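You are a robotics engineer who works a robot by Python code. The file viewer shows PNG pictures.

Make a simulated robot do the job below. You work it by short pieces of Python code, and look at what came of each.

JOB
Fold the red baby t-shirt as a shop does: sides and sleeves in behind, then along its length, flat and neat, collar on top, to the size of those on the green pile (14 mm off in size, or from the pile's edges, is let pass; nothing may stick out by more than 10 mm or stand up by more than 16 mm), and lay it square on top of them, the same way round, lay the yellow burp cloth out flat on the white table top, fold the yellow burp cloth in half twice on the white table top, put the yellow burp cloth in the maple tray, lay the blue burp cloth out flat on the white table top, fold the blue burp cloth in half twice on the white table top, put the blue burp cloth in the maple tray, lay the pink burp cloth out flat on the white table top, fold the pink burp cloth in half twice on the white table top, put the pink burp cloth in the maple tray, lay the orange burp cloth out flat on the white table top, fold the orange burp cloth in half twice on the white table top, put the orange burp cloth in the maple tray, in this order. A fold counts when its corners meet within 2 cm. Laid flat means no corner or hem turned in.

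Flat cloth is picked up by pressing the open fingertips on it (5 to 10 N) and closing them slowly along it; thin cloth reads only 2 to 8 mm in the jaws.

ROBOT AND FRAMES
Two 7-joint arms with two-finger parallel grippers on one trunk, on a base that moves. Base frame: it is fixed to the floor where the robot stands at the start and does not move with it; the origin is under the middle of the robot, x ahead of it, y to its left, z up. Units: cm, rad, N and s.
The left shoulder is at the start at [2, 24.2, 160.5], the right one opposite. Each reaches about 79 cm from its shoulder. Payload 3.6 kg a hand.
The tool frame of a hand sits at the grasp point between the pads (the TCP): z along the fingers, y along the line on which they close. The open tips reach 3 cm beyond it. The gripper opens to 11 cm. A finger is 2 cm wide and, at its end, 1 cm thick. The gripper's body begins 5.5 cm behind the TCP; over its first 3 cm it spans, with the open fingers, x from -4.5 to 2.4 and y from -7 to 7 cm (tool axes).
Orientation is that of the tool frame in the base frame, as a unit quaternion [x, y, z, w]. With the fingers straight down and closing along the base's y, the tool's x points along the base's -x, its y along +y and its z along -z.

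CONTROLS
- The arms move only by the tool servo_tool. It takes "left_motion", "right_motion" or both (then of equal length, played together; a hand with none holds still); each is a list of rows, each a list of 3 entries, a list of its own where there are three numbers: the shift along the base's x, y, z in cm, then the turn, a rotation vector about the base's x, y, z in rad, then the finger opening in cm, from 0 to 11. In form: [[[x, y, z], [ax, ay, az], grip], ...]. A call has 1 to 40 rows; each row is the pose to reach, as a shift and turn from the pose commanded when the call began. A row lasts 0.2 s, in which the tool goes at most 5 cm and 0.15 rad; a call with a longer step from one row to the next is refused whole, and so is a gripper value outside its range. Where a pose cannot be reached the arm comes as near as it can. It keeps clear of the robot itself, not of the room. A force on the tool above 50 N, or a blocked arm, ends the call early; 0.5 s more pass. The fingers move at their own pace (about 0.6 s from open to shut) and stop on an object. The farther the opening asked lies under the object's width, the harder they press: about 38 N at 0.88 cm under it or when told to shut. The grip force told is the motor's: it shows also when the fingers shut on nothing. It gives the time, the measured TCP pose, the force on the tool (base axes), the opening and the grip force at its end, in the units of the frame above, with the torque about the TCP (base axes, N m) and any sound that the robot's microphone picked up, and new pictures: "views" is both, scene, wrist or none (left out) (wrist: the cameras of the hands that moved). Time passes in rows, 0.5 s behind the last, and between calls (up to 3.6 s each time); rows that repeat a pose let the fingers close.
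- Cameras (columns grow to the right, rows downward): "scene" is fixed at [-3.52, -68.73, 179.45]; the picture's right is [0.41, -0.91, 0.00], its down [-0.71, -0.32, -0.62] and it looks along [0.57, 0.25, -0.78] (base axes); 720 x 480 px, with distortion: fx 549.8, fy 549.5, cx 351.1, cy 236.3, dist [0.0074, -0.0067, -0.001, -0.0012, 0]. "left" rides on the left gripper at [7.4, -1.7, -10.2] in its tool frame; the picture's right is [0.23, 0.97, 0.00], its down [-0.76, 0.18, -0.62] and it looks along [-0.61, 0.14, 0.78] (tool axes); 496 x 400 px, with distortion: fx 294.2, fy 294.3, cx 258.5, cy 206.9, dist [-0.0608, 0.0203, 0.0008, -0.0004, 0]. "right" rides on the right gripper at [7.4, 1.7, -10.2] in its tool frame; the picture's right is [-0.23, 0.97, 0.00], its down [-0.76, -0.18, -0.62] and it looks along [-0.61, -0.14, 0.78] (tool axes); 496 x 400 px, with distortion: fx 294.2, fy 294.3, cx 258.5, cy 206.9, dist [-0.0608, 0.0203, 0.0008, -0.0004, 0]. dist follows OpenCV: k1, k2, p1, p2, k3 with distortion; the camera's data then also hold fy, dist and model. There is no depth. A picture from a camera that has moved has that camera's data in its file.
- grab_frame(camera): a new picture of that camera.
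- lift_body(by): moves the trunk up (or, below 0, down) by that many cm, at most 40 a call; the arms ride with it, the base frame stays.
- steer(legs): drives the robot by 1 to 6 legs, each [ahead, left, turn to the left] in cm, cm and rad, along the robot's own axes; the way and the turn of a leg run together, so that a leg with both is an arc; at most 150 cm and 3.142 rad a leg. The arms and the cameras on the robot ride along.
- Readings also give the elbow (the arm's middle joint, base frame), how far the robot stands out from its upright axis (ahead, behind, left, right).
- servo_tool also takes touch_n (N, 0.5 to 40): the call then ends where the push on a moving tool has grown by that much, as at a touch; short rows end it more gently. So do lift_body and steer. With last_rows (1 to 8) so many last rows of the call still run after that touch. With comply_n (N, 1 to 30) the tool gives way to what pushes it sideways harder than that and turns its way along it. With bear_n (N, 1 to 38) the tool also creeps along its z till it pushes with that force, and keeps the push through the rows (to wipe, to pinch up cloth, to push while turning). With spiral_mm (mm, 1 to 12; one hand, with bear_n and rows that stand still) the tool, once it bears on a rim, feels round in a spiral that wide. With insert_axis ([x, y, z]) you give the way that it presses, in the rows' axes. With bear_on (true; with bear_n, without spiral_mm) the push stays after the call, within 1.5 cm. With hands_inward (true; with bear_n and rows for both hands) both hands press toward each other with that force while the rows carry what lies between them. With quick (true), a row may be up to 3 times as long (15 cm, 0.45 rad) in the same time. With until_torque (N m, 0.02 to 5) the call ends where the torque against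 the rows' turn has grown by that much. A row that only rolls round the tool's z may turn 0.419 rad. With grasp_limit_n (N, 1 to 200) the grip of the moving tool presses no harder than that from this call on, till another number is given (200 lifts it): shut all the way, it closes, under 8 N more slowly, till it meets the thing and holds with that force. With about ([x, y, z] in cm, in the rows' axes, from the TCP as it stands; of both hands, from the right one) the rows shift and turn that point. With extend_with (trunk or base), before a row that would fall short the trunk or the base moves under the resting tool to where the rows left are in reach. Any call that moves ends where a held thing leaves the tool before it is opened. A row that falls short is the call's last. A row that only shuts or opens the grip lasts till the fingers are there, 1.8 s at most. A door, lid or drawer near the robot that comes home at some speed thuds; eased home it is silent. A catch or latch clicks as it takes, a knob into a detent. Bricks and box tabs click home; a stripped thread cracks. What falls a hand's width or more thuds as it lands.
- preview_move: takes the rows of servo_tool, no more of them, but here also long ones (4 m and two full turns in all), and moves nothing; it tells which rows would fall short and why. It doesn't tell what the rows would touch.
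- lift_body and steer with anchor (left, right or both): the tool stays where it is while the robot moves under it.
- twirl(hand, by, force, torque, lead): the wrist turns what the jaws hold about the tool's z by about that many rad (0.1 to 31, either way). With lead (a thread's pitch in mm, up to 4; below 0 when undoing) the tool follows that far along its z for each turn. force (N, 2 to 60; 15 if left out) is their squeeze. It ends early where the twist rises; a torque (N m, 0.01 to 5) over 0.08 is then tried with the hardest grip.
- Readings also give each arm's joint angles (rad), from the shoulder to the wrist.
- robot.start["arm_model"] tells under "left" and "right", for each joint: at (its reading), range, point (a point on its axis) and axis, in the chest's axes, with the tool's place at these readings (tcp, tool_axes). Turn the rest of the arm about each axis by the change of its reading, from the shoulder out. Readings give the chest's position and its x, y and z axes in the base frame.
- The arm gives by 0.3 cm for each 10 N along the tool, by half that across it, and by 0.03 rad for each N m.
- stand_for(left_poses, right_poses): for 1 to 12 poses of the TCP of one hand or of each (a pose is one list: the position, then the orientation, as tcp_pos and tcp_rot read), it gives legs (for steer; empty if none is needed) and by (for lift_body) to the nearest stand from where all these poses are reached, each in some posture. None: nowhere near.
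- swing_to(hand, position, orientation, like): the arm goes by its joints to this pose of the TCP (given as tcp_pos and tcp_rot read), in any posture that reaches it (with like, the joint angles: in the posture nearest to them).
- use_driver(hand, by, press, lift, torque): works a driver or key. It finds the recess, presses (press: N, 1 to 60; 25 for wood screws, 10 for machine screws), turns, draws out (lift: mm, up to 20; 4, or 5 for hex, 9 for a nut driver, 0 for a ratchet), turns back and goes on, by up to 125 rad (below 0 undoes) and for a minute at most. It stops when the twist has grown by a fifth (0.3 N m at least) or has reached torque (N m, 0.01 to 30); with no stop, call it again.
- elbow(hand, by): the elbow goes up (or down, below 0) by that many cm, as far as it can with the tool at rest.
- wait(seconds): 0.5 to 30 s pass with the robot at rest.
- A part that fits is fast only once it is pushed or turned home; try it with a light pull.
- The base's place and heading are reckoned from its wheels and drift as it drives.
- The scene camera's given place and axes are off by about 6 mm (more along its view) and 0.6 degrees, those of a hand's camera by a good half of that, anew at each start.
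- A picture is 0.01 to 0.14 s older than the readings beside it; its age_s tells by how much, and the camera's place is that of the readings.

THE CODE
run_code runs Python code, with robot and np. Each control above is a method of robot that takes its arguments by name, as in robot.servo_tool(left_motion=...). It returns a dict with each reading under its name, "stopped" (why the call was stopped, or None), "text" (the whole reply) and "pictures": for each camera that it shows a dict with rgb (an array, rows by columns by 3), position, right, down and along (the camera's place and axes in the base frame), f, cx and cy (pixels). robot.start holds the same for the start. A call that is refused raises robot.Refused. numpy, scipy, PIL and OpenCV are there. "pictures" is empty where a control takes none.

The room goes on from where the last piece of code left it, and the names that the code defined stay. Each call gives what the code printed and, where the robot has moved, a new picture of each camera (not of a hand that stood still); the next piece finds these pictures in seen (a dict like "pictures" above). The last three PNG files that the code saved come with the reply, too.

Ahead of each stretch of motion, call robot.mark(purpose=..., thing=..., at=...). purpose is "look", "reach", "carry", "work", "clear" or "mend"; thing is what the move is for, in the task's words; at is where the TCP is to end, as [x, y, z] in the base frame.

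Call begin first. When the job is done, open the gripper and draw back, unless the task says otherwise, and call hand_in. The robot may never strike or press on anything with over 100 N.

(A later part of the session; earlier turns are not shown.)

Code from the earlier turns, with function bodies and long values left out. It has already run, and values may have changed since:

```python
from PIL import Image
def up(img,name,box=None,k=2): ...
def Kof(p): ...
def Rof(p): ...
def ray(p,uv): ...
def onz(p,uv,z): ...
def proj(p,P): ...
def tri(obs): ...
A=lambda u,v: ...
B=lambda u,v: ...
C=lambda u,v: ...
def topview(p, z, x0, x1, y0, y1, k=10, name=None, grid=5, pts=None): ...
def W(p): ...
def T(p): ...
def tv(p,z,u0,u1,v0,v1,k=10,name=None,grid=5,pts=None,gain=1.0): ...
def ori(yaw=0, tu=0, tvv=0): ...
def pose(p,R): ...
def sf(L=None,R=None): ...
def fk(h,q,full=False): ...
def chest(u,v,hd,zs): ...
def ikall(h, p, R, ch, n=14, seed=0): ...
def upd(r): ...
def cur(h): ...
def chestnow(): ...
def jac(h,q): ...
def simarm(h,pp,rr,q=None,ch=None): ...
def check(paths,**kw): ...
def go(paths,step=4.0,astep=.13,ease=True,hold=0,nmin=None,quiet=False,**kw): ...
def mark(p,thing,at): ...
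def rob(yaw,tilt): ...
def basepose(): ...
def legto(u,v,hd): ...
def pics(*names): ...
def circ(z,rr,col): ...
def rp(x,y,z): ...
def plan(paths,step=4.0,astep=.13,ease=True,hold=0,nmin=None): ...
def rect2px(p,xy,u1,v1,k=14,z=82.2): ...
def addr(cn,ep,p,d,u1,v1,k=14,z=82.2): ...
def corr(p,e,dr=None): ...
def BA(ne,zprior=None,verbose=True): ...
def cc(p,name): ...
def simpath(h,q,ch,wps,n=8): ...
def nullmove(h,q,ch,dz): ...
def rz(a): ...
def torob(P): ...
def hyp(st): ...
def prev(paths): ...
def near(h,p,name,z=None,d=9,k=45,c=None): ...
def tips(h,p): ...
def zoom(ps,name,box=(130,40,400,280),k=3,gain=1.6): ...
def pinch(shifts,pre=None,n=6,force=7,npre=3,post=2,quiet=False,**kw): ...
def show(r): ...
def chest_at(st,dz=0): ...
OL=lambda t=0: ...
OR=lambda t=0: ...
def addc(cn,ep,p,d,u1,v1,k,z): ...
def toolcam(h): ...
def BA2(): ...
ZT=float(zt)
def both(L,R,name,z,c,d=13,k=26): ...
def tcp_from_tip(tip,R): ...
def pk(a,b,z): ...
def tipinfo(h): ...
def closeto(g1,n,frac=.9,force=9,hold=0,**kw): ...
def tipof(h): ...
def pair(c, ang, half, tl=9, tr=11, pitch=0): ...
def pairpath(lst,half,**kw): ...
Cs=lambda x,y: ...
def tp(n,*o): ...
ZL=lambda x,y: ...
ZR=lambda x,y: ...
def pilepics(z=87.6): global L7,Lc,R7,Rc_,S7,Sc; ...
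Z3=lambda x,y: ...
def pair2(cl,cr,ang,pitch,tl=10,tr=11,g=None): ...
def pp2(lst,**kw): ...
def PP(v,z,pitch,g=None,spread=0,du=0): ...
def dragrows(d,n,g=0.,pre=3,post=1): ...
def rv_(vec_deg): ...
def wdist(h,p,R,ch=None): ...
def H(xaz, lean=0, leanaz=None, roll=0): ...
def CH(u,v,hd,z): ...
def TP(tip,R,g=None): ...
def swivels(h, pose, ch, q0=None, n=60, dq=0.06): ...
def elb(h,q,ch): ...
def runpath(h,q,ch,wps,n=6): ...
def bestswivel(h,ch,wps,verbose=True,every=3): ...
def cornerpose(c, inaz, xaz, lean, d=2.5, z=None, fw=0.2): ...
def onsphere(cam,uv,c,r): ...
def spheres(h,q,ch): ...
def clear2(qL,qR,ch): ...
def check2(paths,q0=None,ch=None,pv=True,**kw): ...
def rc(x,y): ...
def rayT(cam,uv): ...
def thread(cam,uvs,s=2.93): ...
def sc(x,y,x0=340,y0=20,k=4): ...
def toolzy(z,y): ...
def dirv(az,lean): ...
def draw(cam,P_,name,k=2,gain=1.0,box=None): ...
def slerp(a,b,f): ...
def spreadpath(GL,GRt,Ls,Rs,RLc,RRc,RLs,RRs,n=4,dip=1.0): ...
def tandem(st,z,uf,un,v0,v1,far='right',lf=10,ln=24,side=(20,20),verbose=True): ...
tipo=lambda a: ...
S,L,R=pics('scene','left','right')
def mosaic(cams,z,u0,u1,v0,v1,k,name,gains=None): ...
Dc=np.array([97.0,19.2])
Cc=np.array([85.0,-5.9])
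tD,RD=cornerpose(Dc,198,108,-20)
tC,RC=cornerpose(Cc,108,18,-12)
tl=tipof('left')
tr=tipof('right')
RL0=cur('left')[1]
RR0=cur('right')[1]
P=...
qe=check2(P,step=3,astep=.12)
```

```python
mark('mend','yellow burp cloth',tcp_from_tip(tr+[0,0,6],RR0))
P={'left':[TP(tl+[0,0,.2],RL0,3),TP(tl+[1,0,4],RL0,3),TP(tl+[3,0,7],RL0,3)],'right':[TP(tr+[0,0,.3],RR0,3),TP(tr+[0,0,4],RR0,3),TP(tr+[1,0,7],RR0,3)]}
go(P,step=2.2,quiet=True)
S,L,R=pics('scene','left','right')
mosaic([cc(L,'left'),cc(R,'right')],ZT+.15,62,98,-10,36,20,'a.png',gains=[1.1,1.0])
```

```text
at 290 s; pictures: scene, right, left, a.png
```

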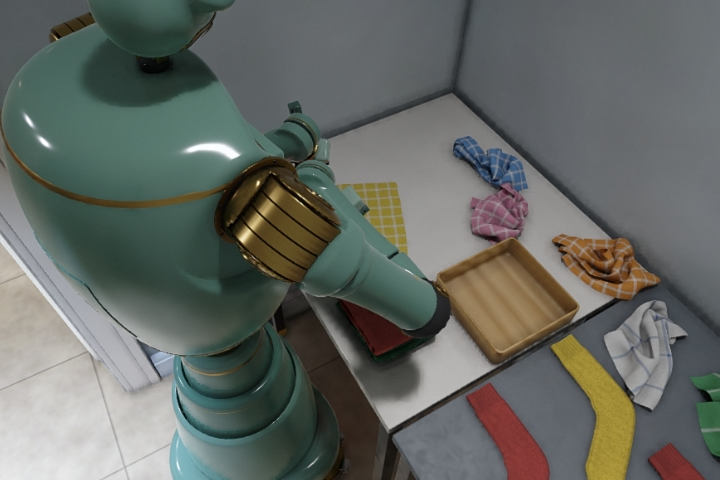

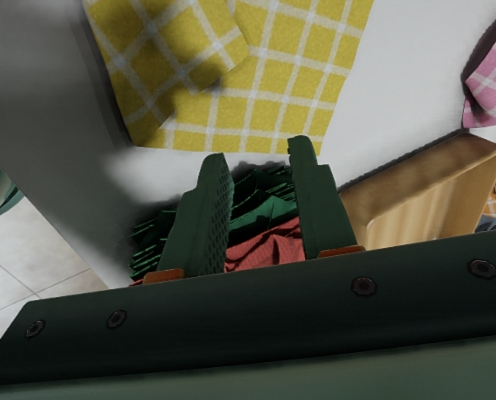

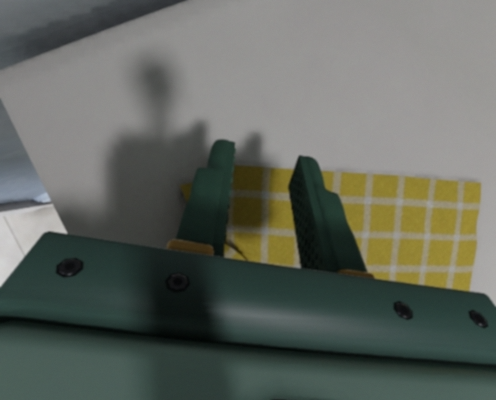

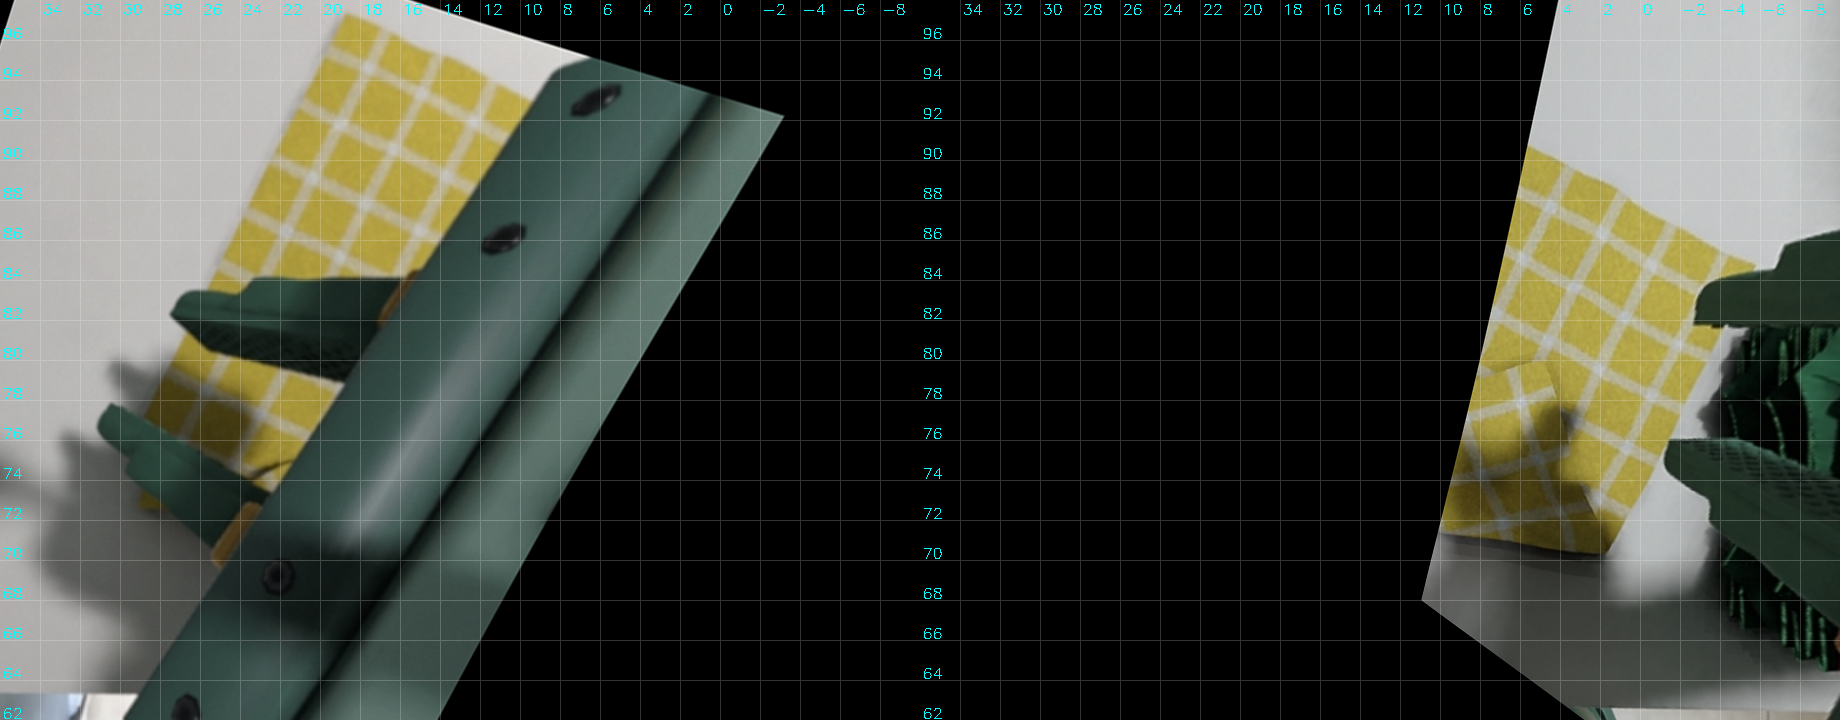

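```python
Dc=np.array([97.3,18.9]);Cc=np.array([84.8,-5.7])
tD,RD=cornerpose(Dc,198,108,-20);tC,RC=cornerpose(Cc,108,18,-10)
RL0=cur('left')[1];RR0=cur('right')[1]
P={'left':[TP([87,25,88.5],slerp(RL0,RD,.55),3.2),TP(tD+[-1,1,4],RD,3.2)],
   'right':[TP([82,1.5,89.5],slerp(RR0,RC,.6),3.2),TP(tC+[.8,1.2,4.5],RC,3.2)]}
qe=check2(P,step=3,astep=.12)
mark('mend','yellow burp cloth',tcp_from_tip(tD,RD))
go(P,step=3,astep=.12)
S,L,R=pics('scene','left','right')
Image.fromarray(np.hstack([near('left',L,None,z=ZT+.15,c=Dc,d=7,k=50),near('right',R,None,z=ZT+.15,c=Cc,d=7,k=50)])).save('a.png')
```

```text
14 rows: every row is in reach
  left q_end [ 0.65 -0.32  0.08  1.06  0.64 -1.91 -0.75] elb [ 63.   23.  105.8] | arm max v 35.0, elbow min z 98.0, q2min -0.34 q4min 1.06 q6 -2.36..-1.91 err 0.0
  right q_end [ 0.61  0.39 -0.86  1.64  1.64 -2.33 -1.54] elb [ 71.3 -25.  104.7] | arm max v 13.8, elbow min z 104.3, q2min 0.35 q4min 1.64 q6 -2.62..-2.33 err 0.0
  clearance 1.6 (11, 24) row 0
t=293.2 stopped: None
  left [93.6  19.51 87.36] z [ 0.1  -0.32 -0.94] F [-0.28  0.04  0.8 ] op 3.18 0.0 elb [ 62.72  25.96 105.23] q [ 0.64 -0.2  -0.13  1.09  0.85 -1.91 -0.62]
  right [84.57 -2.22 87.72] z [-0.17 -0.06 -0.98] F [-0.56  0.08 -0.1 ] op 3.17 0.0 elb [ 73.51 -26.32 106.7 ] q [ 0.71  0.46 -1.02  1.64  1.66 -2.18 -1.56]
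at 293 s; pictures: scene, right, left, a.png
```

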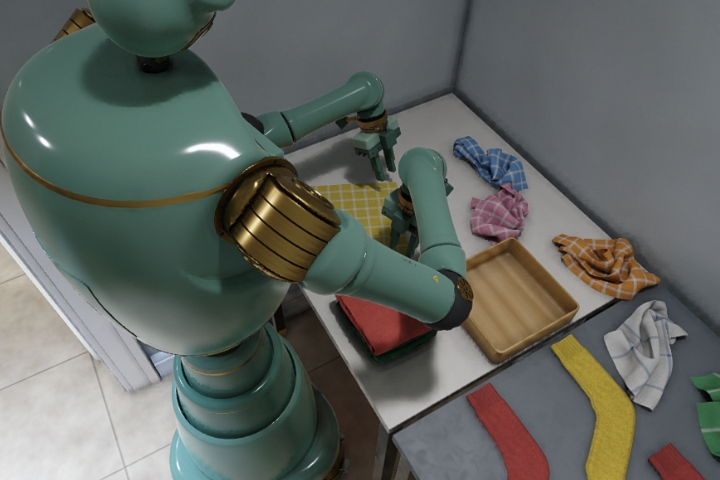

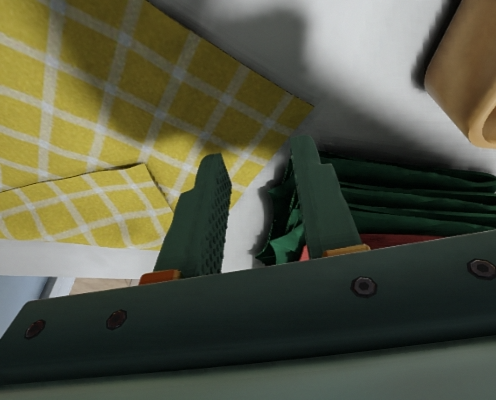

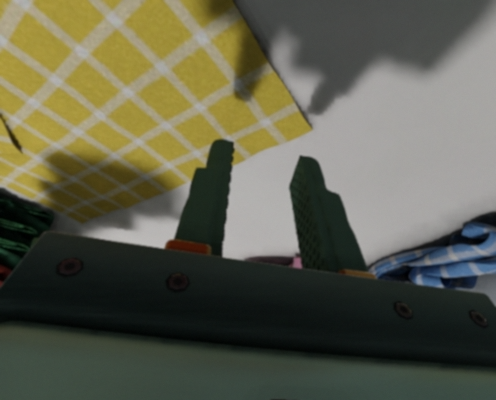

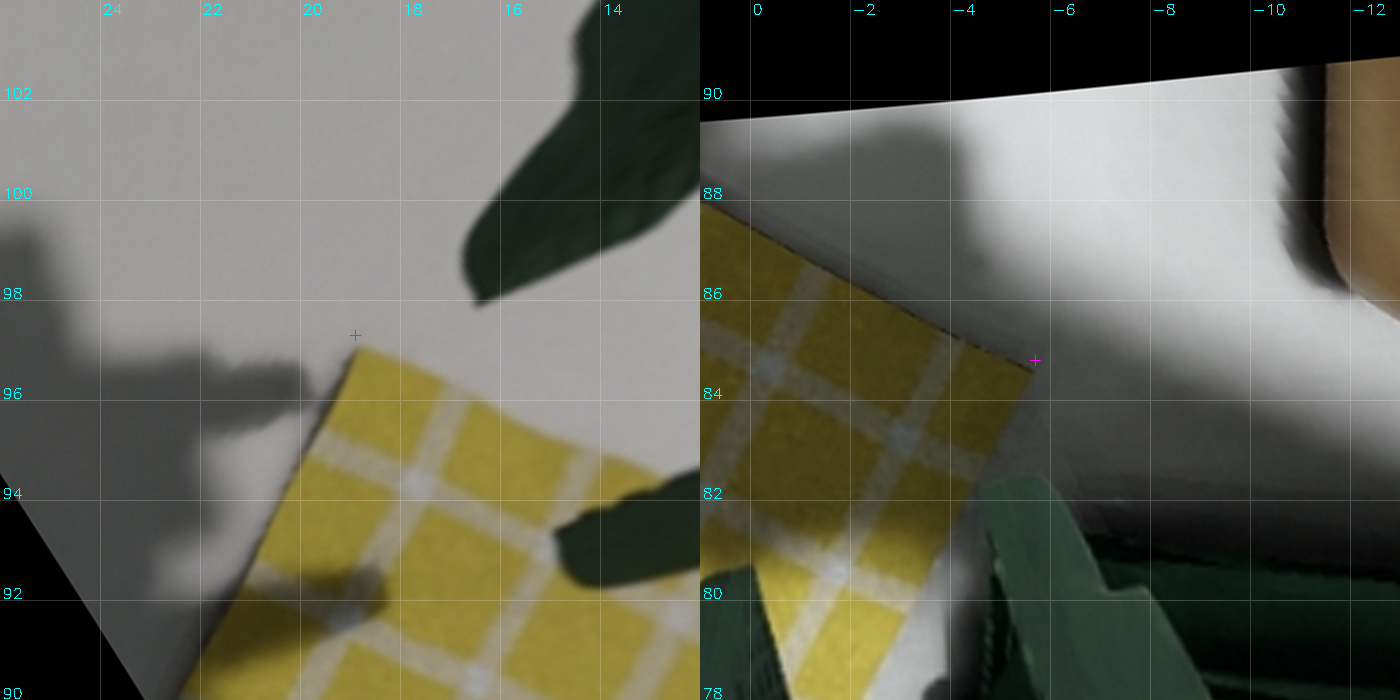

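```python
Dc=np.array([97.1,18.85]);Cc=np.array([84.6,-5.7])
tD,RD=cornerpose(Dc,198,108,-20,d=2.3,fw=.3);tC,RC=cornerpose(Cc,108,18,-10,d=2.3,fw=.55)
P={'left':[TP(tD+[0,.1,1.8],RD,2.8),TP(tD+[0,0,.15],RD,2.8)],'right':[TP(tC+[.1,.2,2],RC,2.8),TP(tC+[0,0,.15],RC,2.8)]}
go(P,step=1.5,quiet=True);tipinfo('left');tipinfo('right')
r=pinch({'left':[0,0,0],'right':[0,0,0]},n=5,force=6,npre=3,post=1)
S,L,R=pics('scene','left','right')
zoom([L,R],'b.png',(130,40,400,280),3,1.6)
```

```text
left pad low edges [[96.1, 18.64, 80.17], [96.69, 16.86, 80.86], [93.45, 17.77, 80.17], [94.04, 15.99, 80.86]]
right pad low edges [[84.7, -4.53, 80.1], [82.82, -5.14, 80.43], [83.84, -1.86, 80.09], [81.96, -2.46, 80.43]]
t=297.2 stopped: None
  left [94.9  18.28 83.34] z [ 0.12 -0.33 -0.94] F [ 0.79 -0.91  4.3 ] op 0.0 28.3 elb [ 64.13  26.4  106.37] q [ 0.72 -0.19 -0.19  0.82  0.78 -1.62 -0.76]
  right [83.82 -3.3  83.23] z [-0.16 -0.06 -0.99] F [-0.03  0.72  8.1 ] op 0.17 37.8 elb [ 71.35 -26.56 104.93] q [ 0.62  0.45 -0.99  1.57  1.5  -2.06 -1.7 ]
at 297 s; pictures: scene, right, left, b.png
```

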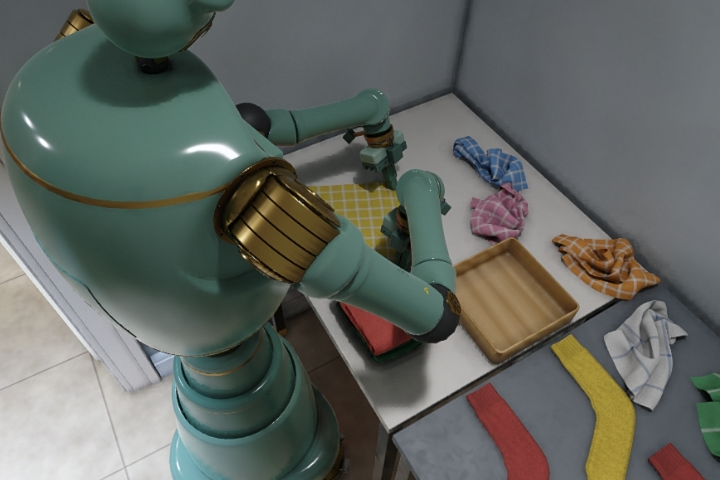

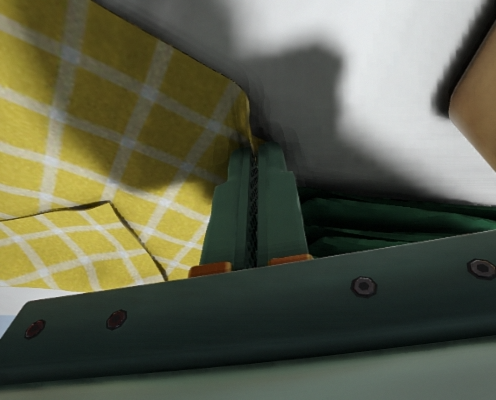

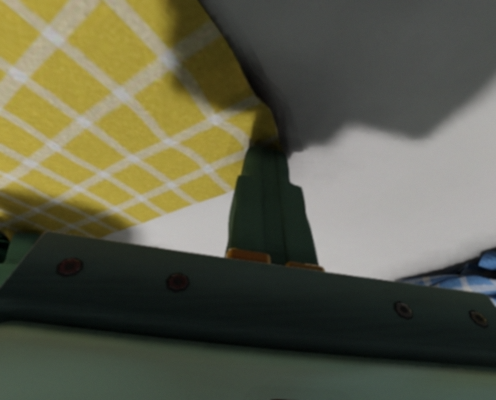

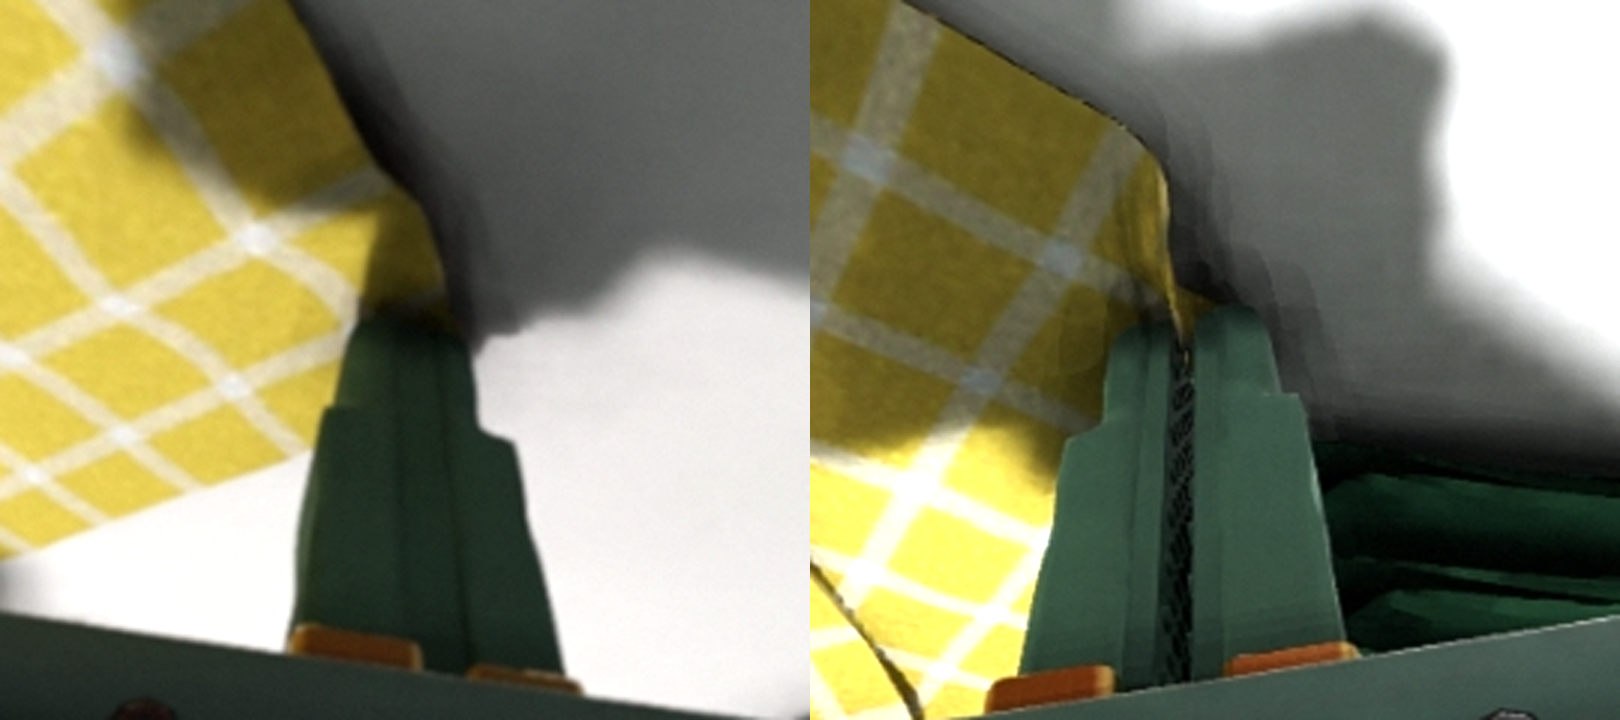

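```python
mark('mend','yellow burp cloth',tcp_from_tip(tD,RD))
t=tipof('left')
go({'left':[TP(t+[0,0,1.5],RD,0),TP(t+[-.3,.3,3],RD,3.4)]},step=1.5,quiet=True)
S,L=pics('scene','left')
near('left',L,'a.png',z=ZT+.15,c=Dc,d=7,k=50);
```

```text
at 299 s; pictures: scene, left, a.png
```

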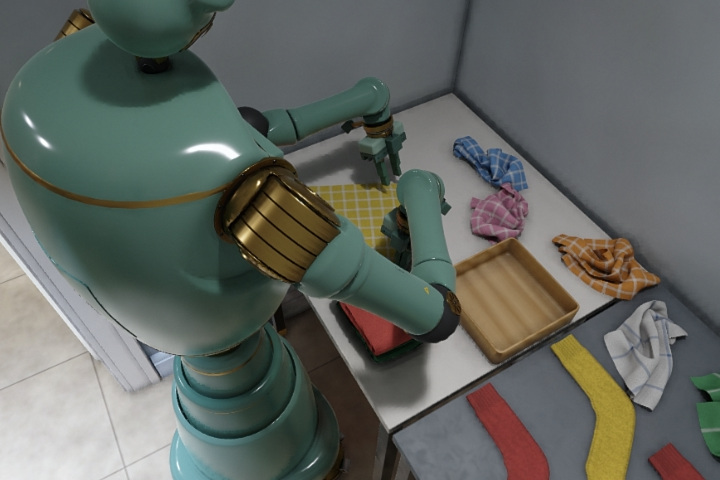

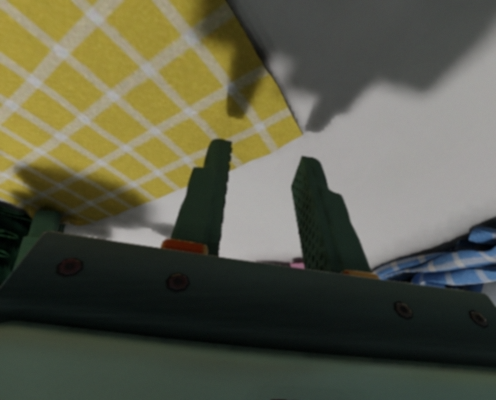

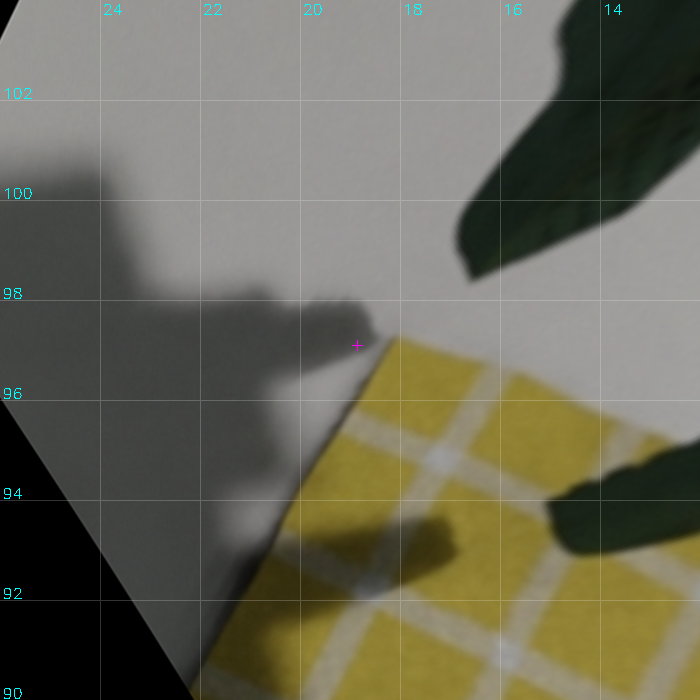

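```python
Dc=np.array([97.3,18.1])
tD,RD=cornerpose(Dc,196,106,-20,d=2.7,fw=.4)
go({'left':[TP(tD+[0,0,.1],RD,3.2)]},step=1.5,quiet=True);tipinfo('left')
r=pinch({'left':[0,0,0]},n=7,force=8,npre=4,post=1);tipinfo('left')
S,L=pics('scene','left')
zoom([L],'b.png',(130,40,400,280),3,1.6)
```

```text
left pad low edges [[96.2, 18.17, 80.1], [96.73, 16.36, 80.79], [93.07, 17.26, 80.09], [93.6, 15.45, 80.78]]
t=303.8 stopped: None
  left [94.67 17.79 83.43] z [ 0.1  -0.33 -0.94] F [-1.09 -1.05  9.2 ] op 0.23 38.2 elb [ 64.69  26.08 106.79] q [ 0.72 -0.2  -0.2   0.81  0.79 -1.63 -0.78]
  right [83.82 -3.28 83.23] z [-0.16 -0.05 -0.99] F [0.46 2.08 4.5 ] op 0.17 37.6 elb [ 71.35 -26.56 104.93] q [ 0.62  0.45 -0.99  1.57  1.5  -2.05 -1.7 ]
left pad low edges [[94.82, 17.73, 80.27], [95.33, 15.93, 80.97], [94.6, 17.66, 80.27], [95.11, 15.86, 80.96]]
at 304 s; pictures: scene, left, b.png
```

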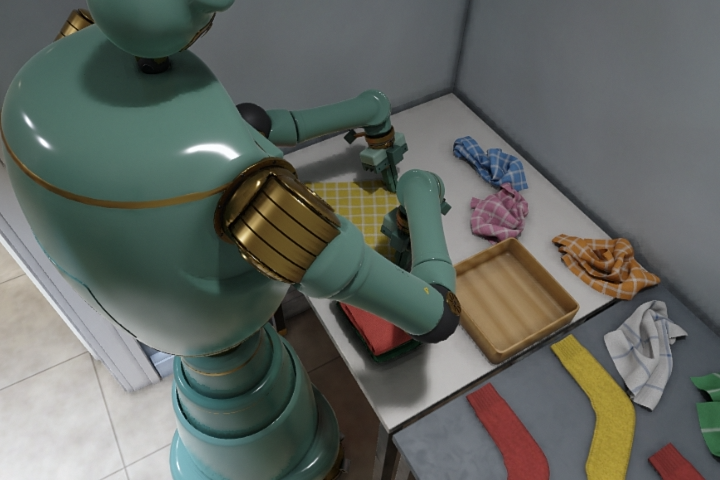

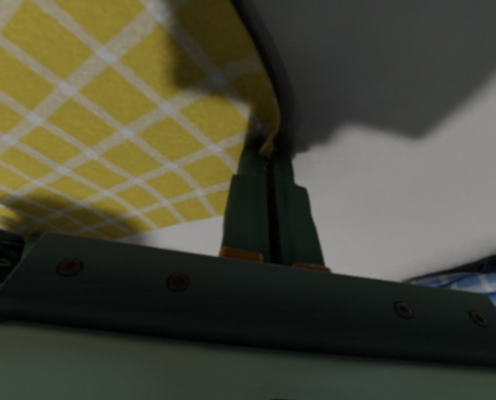

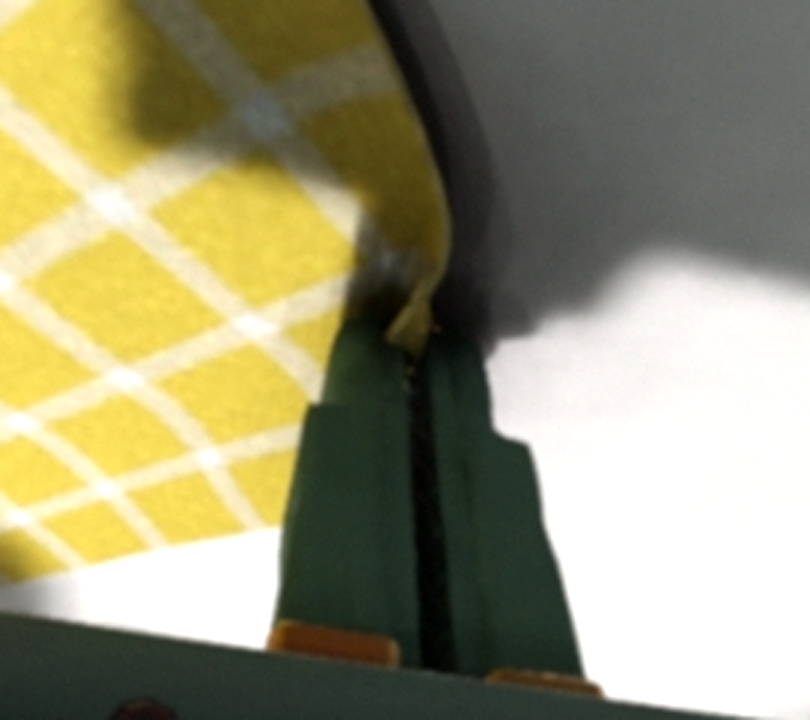

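```python
tl=tipof('left');tr=tipof('right');RL0=cur('left')[1];RR0=cur('right')[1];print(tl,tr,np.linalg.norm(tl-tr))
RLt=H(88,52,18);RRt=H(88,52,5)
def pairpts(c,ang,half):
    d=np.array([np.cos(np.radians(ang)),np.sin(np.radians(ang)),0]);c=np.array(c,float);return c+d*half,c-d*half
c0=(tl+tr)/2;a0=np.degrees(np.arctan2(*(tl-tr)[[1,0]]));print(c0,a0)
P={'left':[],'right':[]}
for c,ang,f in [(c0+[.3,.8,2.5],a0,0.02),(c0+[3,4.5,10],a0+10,.3),([97,15,102],82,.65),([100.5,16.3,113],90,1)]:
    a,b=pairpts(c,ang,11.3);P['left'].append(TP(a,slerp(RL0,RLt,f),0));P['right'].append(TP(b,slerp(RR0,RRt,f),0))
qe=check2(P,step=2.8,astep=.11)
RLe=H(54,32,54);RRe=H(112,20,0)
prof=[(101.5,109),(100,104.5),(93,99),(86,91.5),(80.3,85),(77.5,82.2),(76.5,81.2)];fs=[.1,.2,.45,.7,.9,1,1]
for h,v_,Ra,Rb in (('left',27.6,RLt,RLe),('right',5,RRt,RRe)):
    o=runpath(h,qe[h],chestnow(),[TP([u_,v_,z_],slerp(Ra,Rb,f)) for (u_,z_),f in zip(prof,fs)]);print(h,[float(round(a[2],1)) for a in o],o[-1][0].round(2),max(a[3] for a in o));qe[h]=o[-1][0]
print(clear2(qe['left'],qe['right'],chestnow()))
```

```text
[94.96 16.8  80.62] [83.35 -3.44 80.27] 23.337405545209972
[89.16  6.68 80.44] 60.14890474731043
18 rows: every row is in reach
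  left q_end [ 0.76 -0.03 -0.45  1.81  0.49 -2.04 -0.74] elb [ 64.7  30.9 106.8] | arm max v 36.9, elbow min z 103.8, q2min -0.20 q4min 0.86 q6 -2.07..-1.68 err 0.0
  right q_end [ 1.2   0.44 -1.16  1.97  1.1  -2.16 -2.57] elb [ 81.4 -24.  117.8] | arm max v 15.0, elbow min z 105.2, q2min 0.33 q4min 1.58 q6 -2.49..-2.08 err 0.0
  clearance 4.8 (12, 24) row 16
left [31.8, 32.6, 32.6, 33.7, 34.8, 35.1, 35.5] [ 0.17  0.27 -0.84  1.84  0.42 -2.11 -0.88] 3.0303814676063377e-12
right [-24.2, -24.6, -25.0, -24.9, -24.2, -23.6, -23.5] [ 0.74  0.37 -1.59  1.9   0.96 -1.94 -2.69] 5.7093667392658994e-12
(np.float64(0.4110175701696064), 12, 24)
at 304 s; pictures: scene
```

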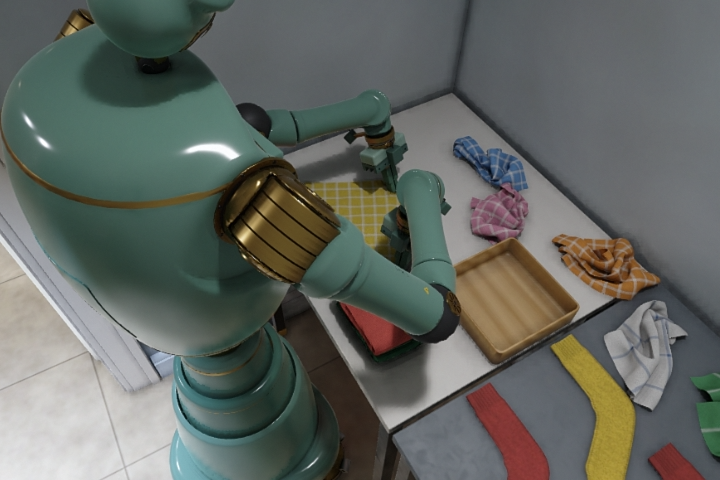

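```python
mark('mend','yellow burp cloth',P['left'][-1][0])
go(P,step=2.8,astep=.11)
S,L,R=pics('scene','left','right')
up(S['rgb'],'c.png',(340,20,560,260),4)
```

```text
t=307.8 stopped: None
  left [ 98.16  26.88 114.31] z [ 0.74  0.24 -0.62] F [-1.03 -3.99  0.8 ] op 0.23 37.9 elb [ 64.29  30.91 106.49] q [ 0.75 -0.03 -0.45  1.81  0.48 -2.04 -0.74]
  right [ 98.27   4.62 114.89] z [ 0.78  0.07 -0.62] F [-0.02  3.22 -0.7 ] op 0.17 37.7 elb [ 81.1  -24.04 118.26] q [ 1.22  0.45 -1.17  1.98  1.12 -2.15 -2.56]
at 309 s; pictures: scene, right, left, c.png
```

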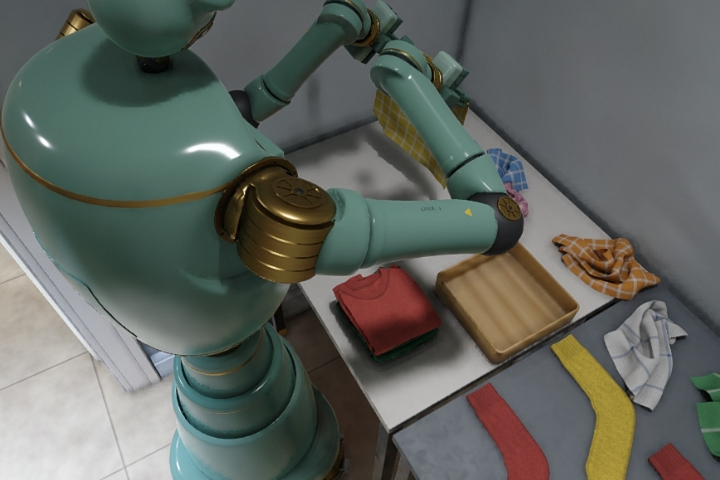

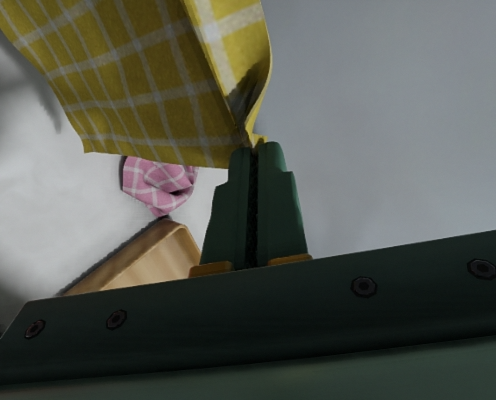

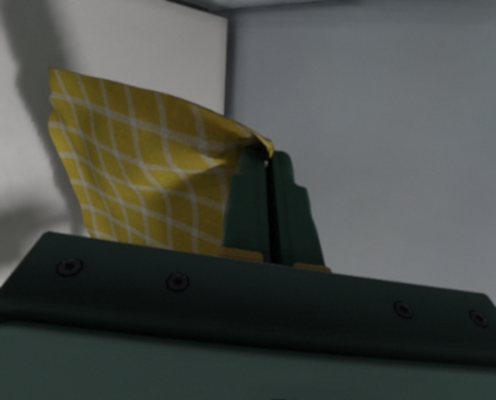

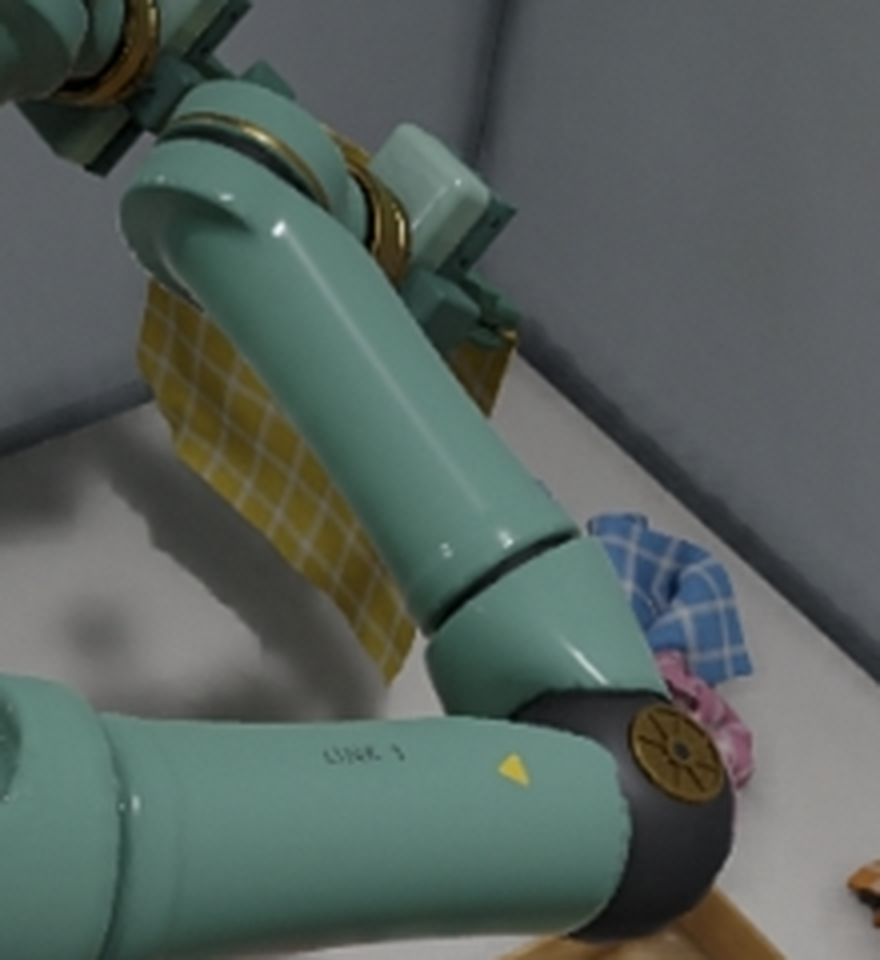

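```python
RL0=cur('left')[1];RR0=cur('right')[1]
RLe=H(56,32,56);RRe=H(112,22,28)
vL,vR=27.0,5.0
prof=[(101.5,108.5),(100,104.3),(93,99),(86,91.5),(80.3,85),(77.5,82.2),(76.5,81.2)];fs=[.1,.2,.45,.7,.9,1,1]
P={'left':[TP([u_,vL+.3*f,z_],slerp(RL0,RLe,f),0) for (u_,z_),f in zip(prof,fs)],'right':[TP([u_,vR,z_+.1*f],slerp(RR0,RRe,f),0) for (u_,z_),f in zip(prof,fs)]}
qe=check2(P,step=2.4,astep=.1)
```

```text
20 rows: every row is in reach
  left q_end [ 0.17  0.24 -0.83  1.82  0.4  -2.13 -0.86] elb [46.6 34.7 98.8] | arm max v 40.7, elbow min z 98.8, q2min -0.02 q4min 1.68 q6 -2.19..-1.94 err 0.0
  right q_end [ 0.72  0.5  -1.59  1.98  0.77 -1.65 -2.81] elb [ 72.3 -27.3 106.3] | arm max v 14.3, elbow min z 106.3, q2min 0.46 q4min 1.90 q6 -2.11..-1.65 err 0.0
  clearance 1.1 (11, 24) row 18
at 311 s; pictures: scene
```

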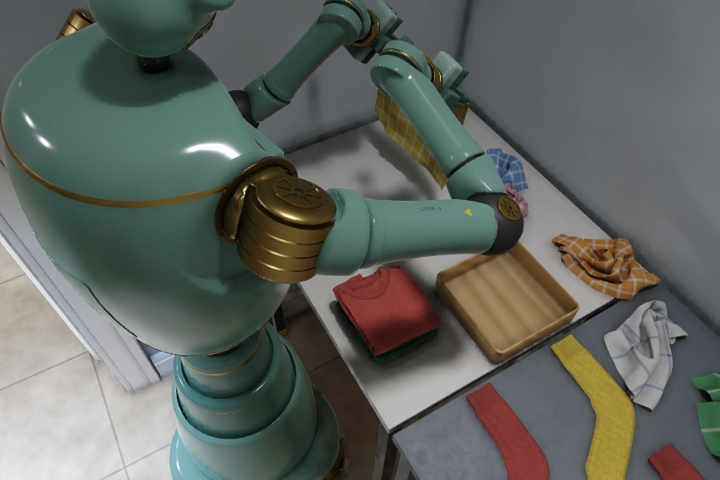

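```python
vL,vR=26.5,4.5
P={'left':[TP([u_,vL+.3*f,z_],slerp(RL0,RLe,f),0) for (u_,z_),f in zip(prof,fs)],'right':[TP([u_,vR,z_+.1*f],slerp(RR0,RRe,f),0) for (u_,z_),f in zip(prof,fs)]}
mark('work','yellow burp cloth',P['left'][-1][0])
go(P,step=2.4,astep=.1)
S,L,R=pics('scene','left','right')
mosaic([cc(S,'scene')],ZT+.15,66,110,-6,38,20,'a.png');zoom([L,R],'b.png',(130,40,400,280),3,1.2)
```

```text
t=314.9 stopped: None
  left [75.71 25.41 83.68] z [ 0.31  0.44 -0.85] F [ 1.58 -2.81  6.  ] op 0.23 38.3 elb [46.8  34.67 98.56] q [ 0.17  0.23 -0.84  1.82  0.39 -2.12 -0.85]
  right [75.31  4.06 83.9 ] z [ 0.33  0.17 -0.93] F [ 0.64  2.34 -1.  ] op 0.17 38.2 elb [ 72.26 -27.51 106.44] q [ 0.72  0.5  -1.6   1.99  0.76 -1.65 -2.8 ]
at 315 s; pictures: scene, right, left, a.png, b.png
```

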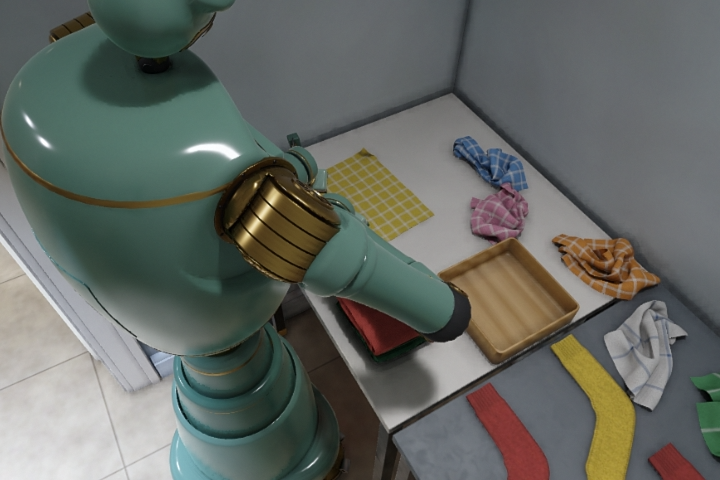

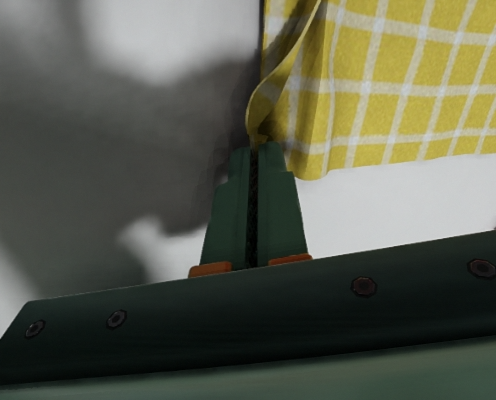

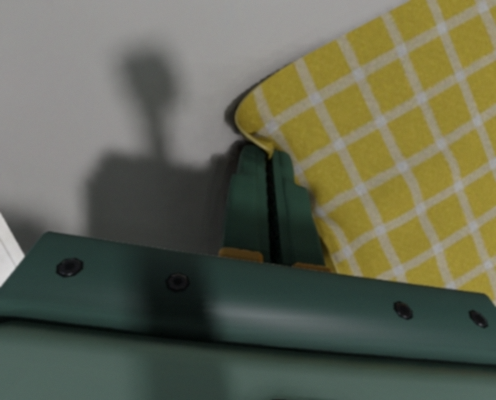

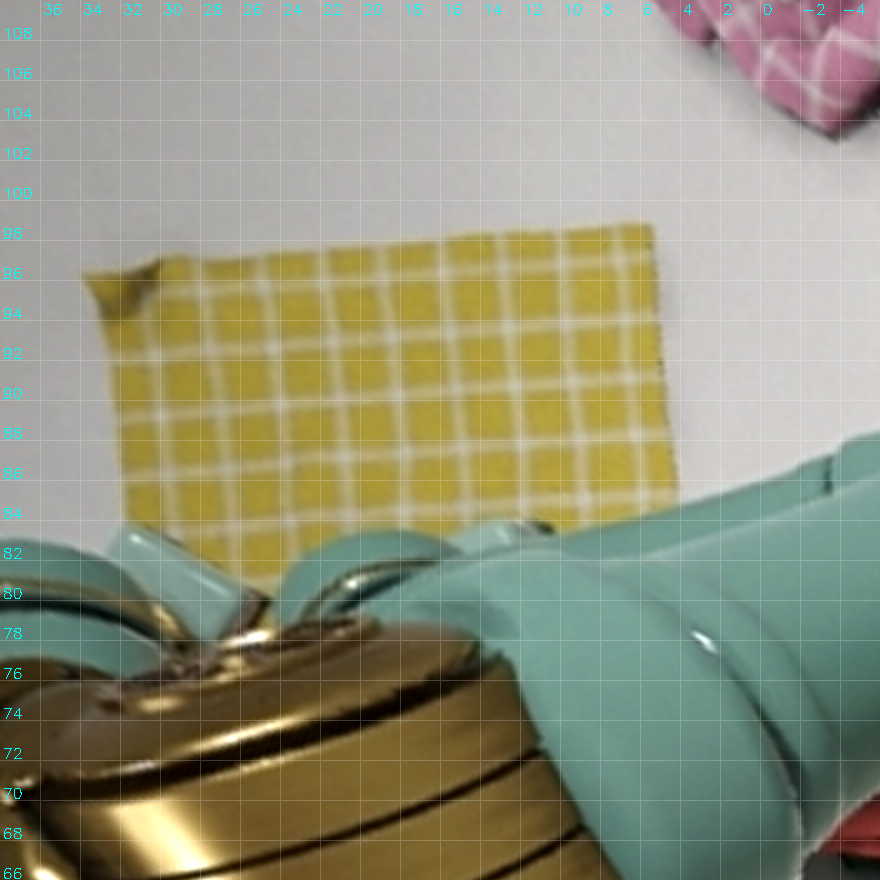

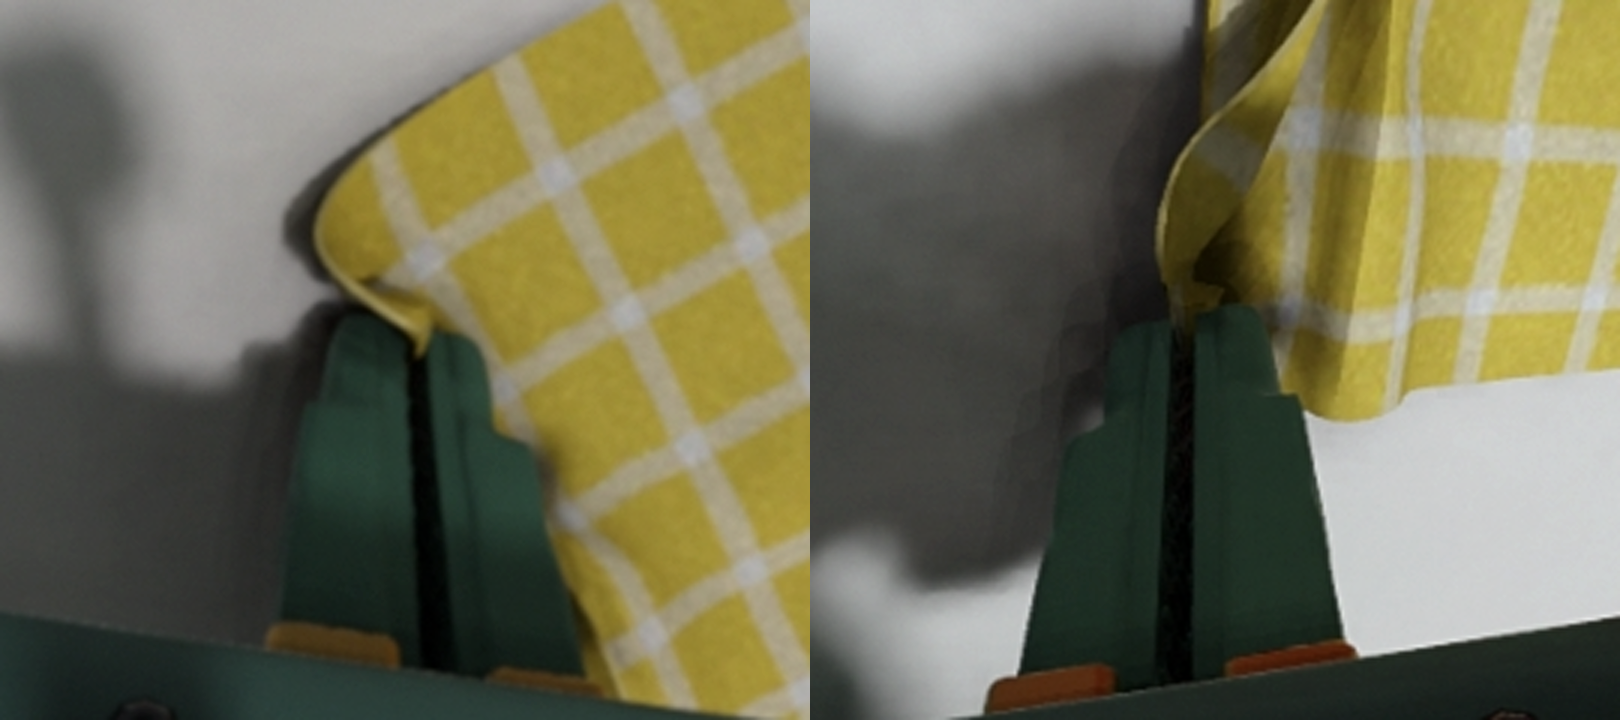

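```python
tl=tipof('left');tr=tipof('right');RL0=cur('left')[1];RR0=cur('right')[1];print(tl,tr)
yL=dirv(146,90);yR=dirv(202,90);RR1=H(112,7,28)
mark('clear','yellow burp cloth',tcp_from_tip(tl+yL*5,RL0))
P={'left':[TP(tl+[0,0,.2],RL0,0),TP(tl+yL*1.3+[0,0,.2],RL0,2.8)],'right':[TP(tr+[0,0,0],slerp(RR0,RR1,.6),0),TP(tr+yR*1.3+[0,0,-.1],RR1,2.8)]}
check2(P,step=1,astep=.08,pv=False)
go(P,step=1,astep=.08);tipinfo('left');tipinfo('right')
S,L,R=pics('scene','left','right')
zoom([L,R],'b.png',(130,0,400,280),3,1.2)
```

```text
[76.64 26.72 81.14] [76.32  4.58 81.12]
  left q_end [ 0.14  0.26 -0.83  1.86  0.39 -2.12 -0.85] elb [45.6 35.3 98.8] | arm max v 41.3, elbow min z 98.7, q2min 0.23 q4min 1.82 q6 -2.12..-2.12 err 0.0
  right q_end [ 0.79  0.46 -1.55  1.9   1.16 -1.74 -2.87] elb [ 74.  -25.7 107.3] | arm max v 13.9, elbow min z 106.5, q2min 0.46 q4min 1.90 q6 -1.74..-1.65 err 0.0
  clearance 0.5 (11, 24) row 2
t=316.7 stopped: None
  left [74.62 26.26 83.94] z [ 0.3   0.44 -0.85] F [ 0.86  0.01 -0.6 ] op 2.77 0.0 elb [45.54 35.38 98.64] q [ 0.14  0.26 -0.82  1.87  0.4  -2.14 -0.86]
  right [74.88  3.85 84.05] z [ 0.11  0.06 -0.99] F [ 0.48  0.36 -0.1 ] op 2.82 0.0 elb [ 73.65 -25.79 107.14] q [ 0.78  0.46 -1.53  1.91  1.16 -1.75 -2.88]
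left pad low edges [[77.14, 27.49, 81.94], [76.18, 26.09, 80.87], [74.87, 29.06, 81.94], [73.9, 27.67, 80.87]]
right pad low edges [[76.12, 5.48, 81.25], [76.87, 3.62, 81.23], [73.52, 4.42, 80.92], [74.28, 2.57, 80.89]]
at 317 s; pictures: scene, right, left, b.png
```

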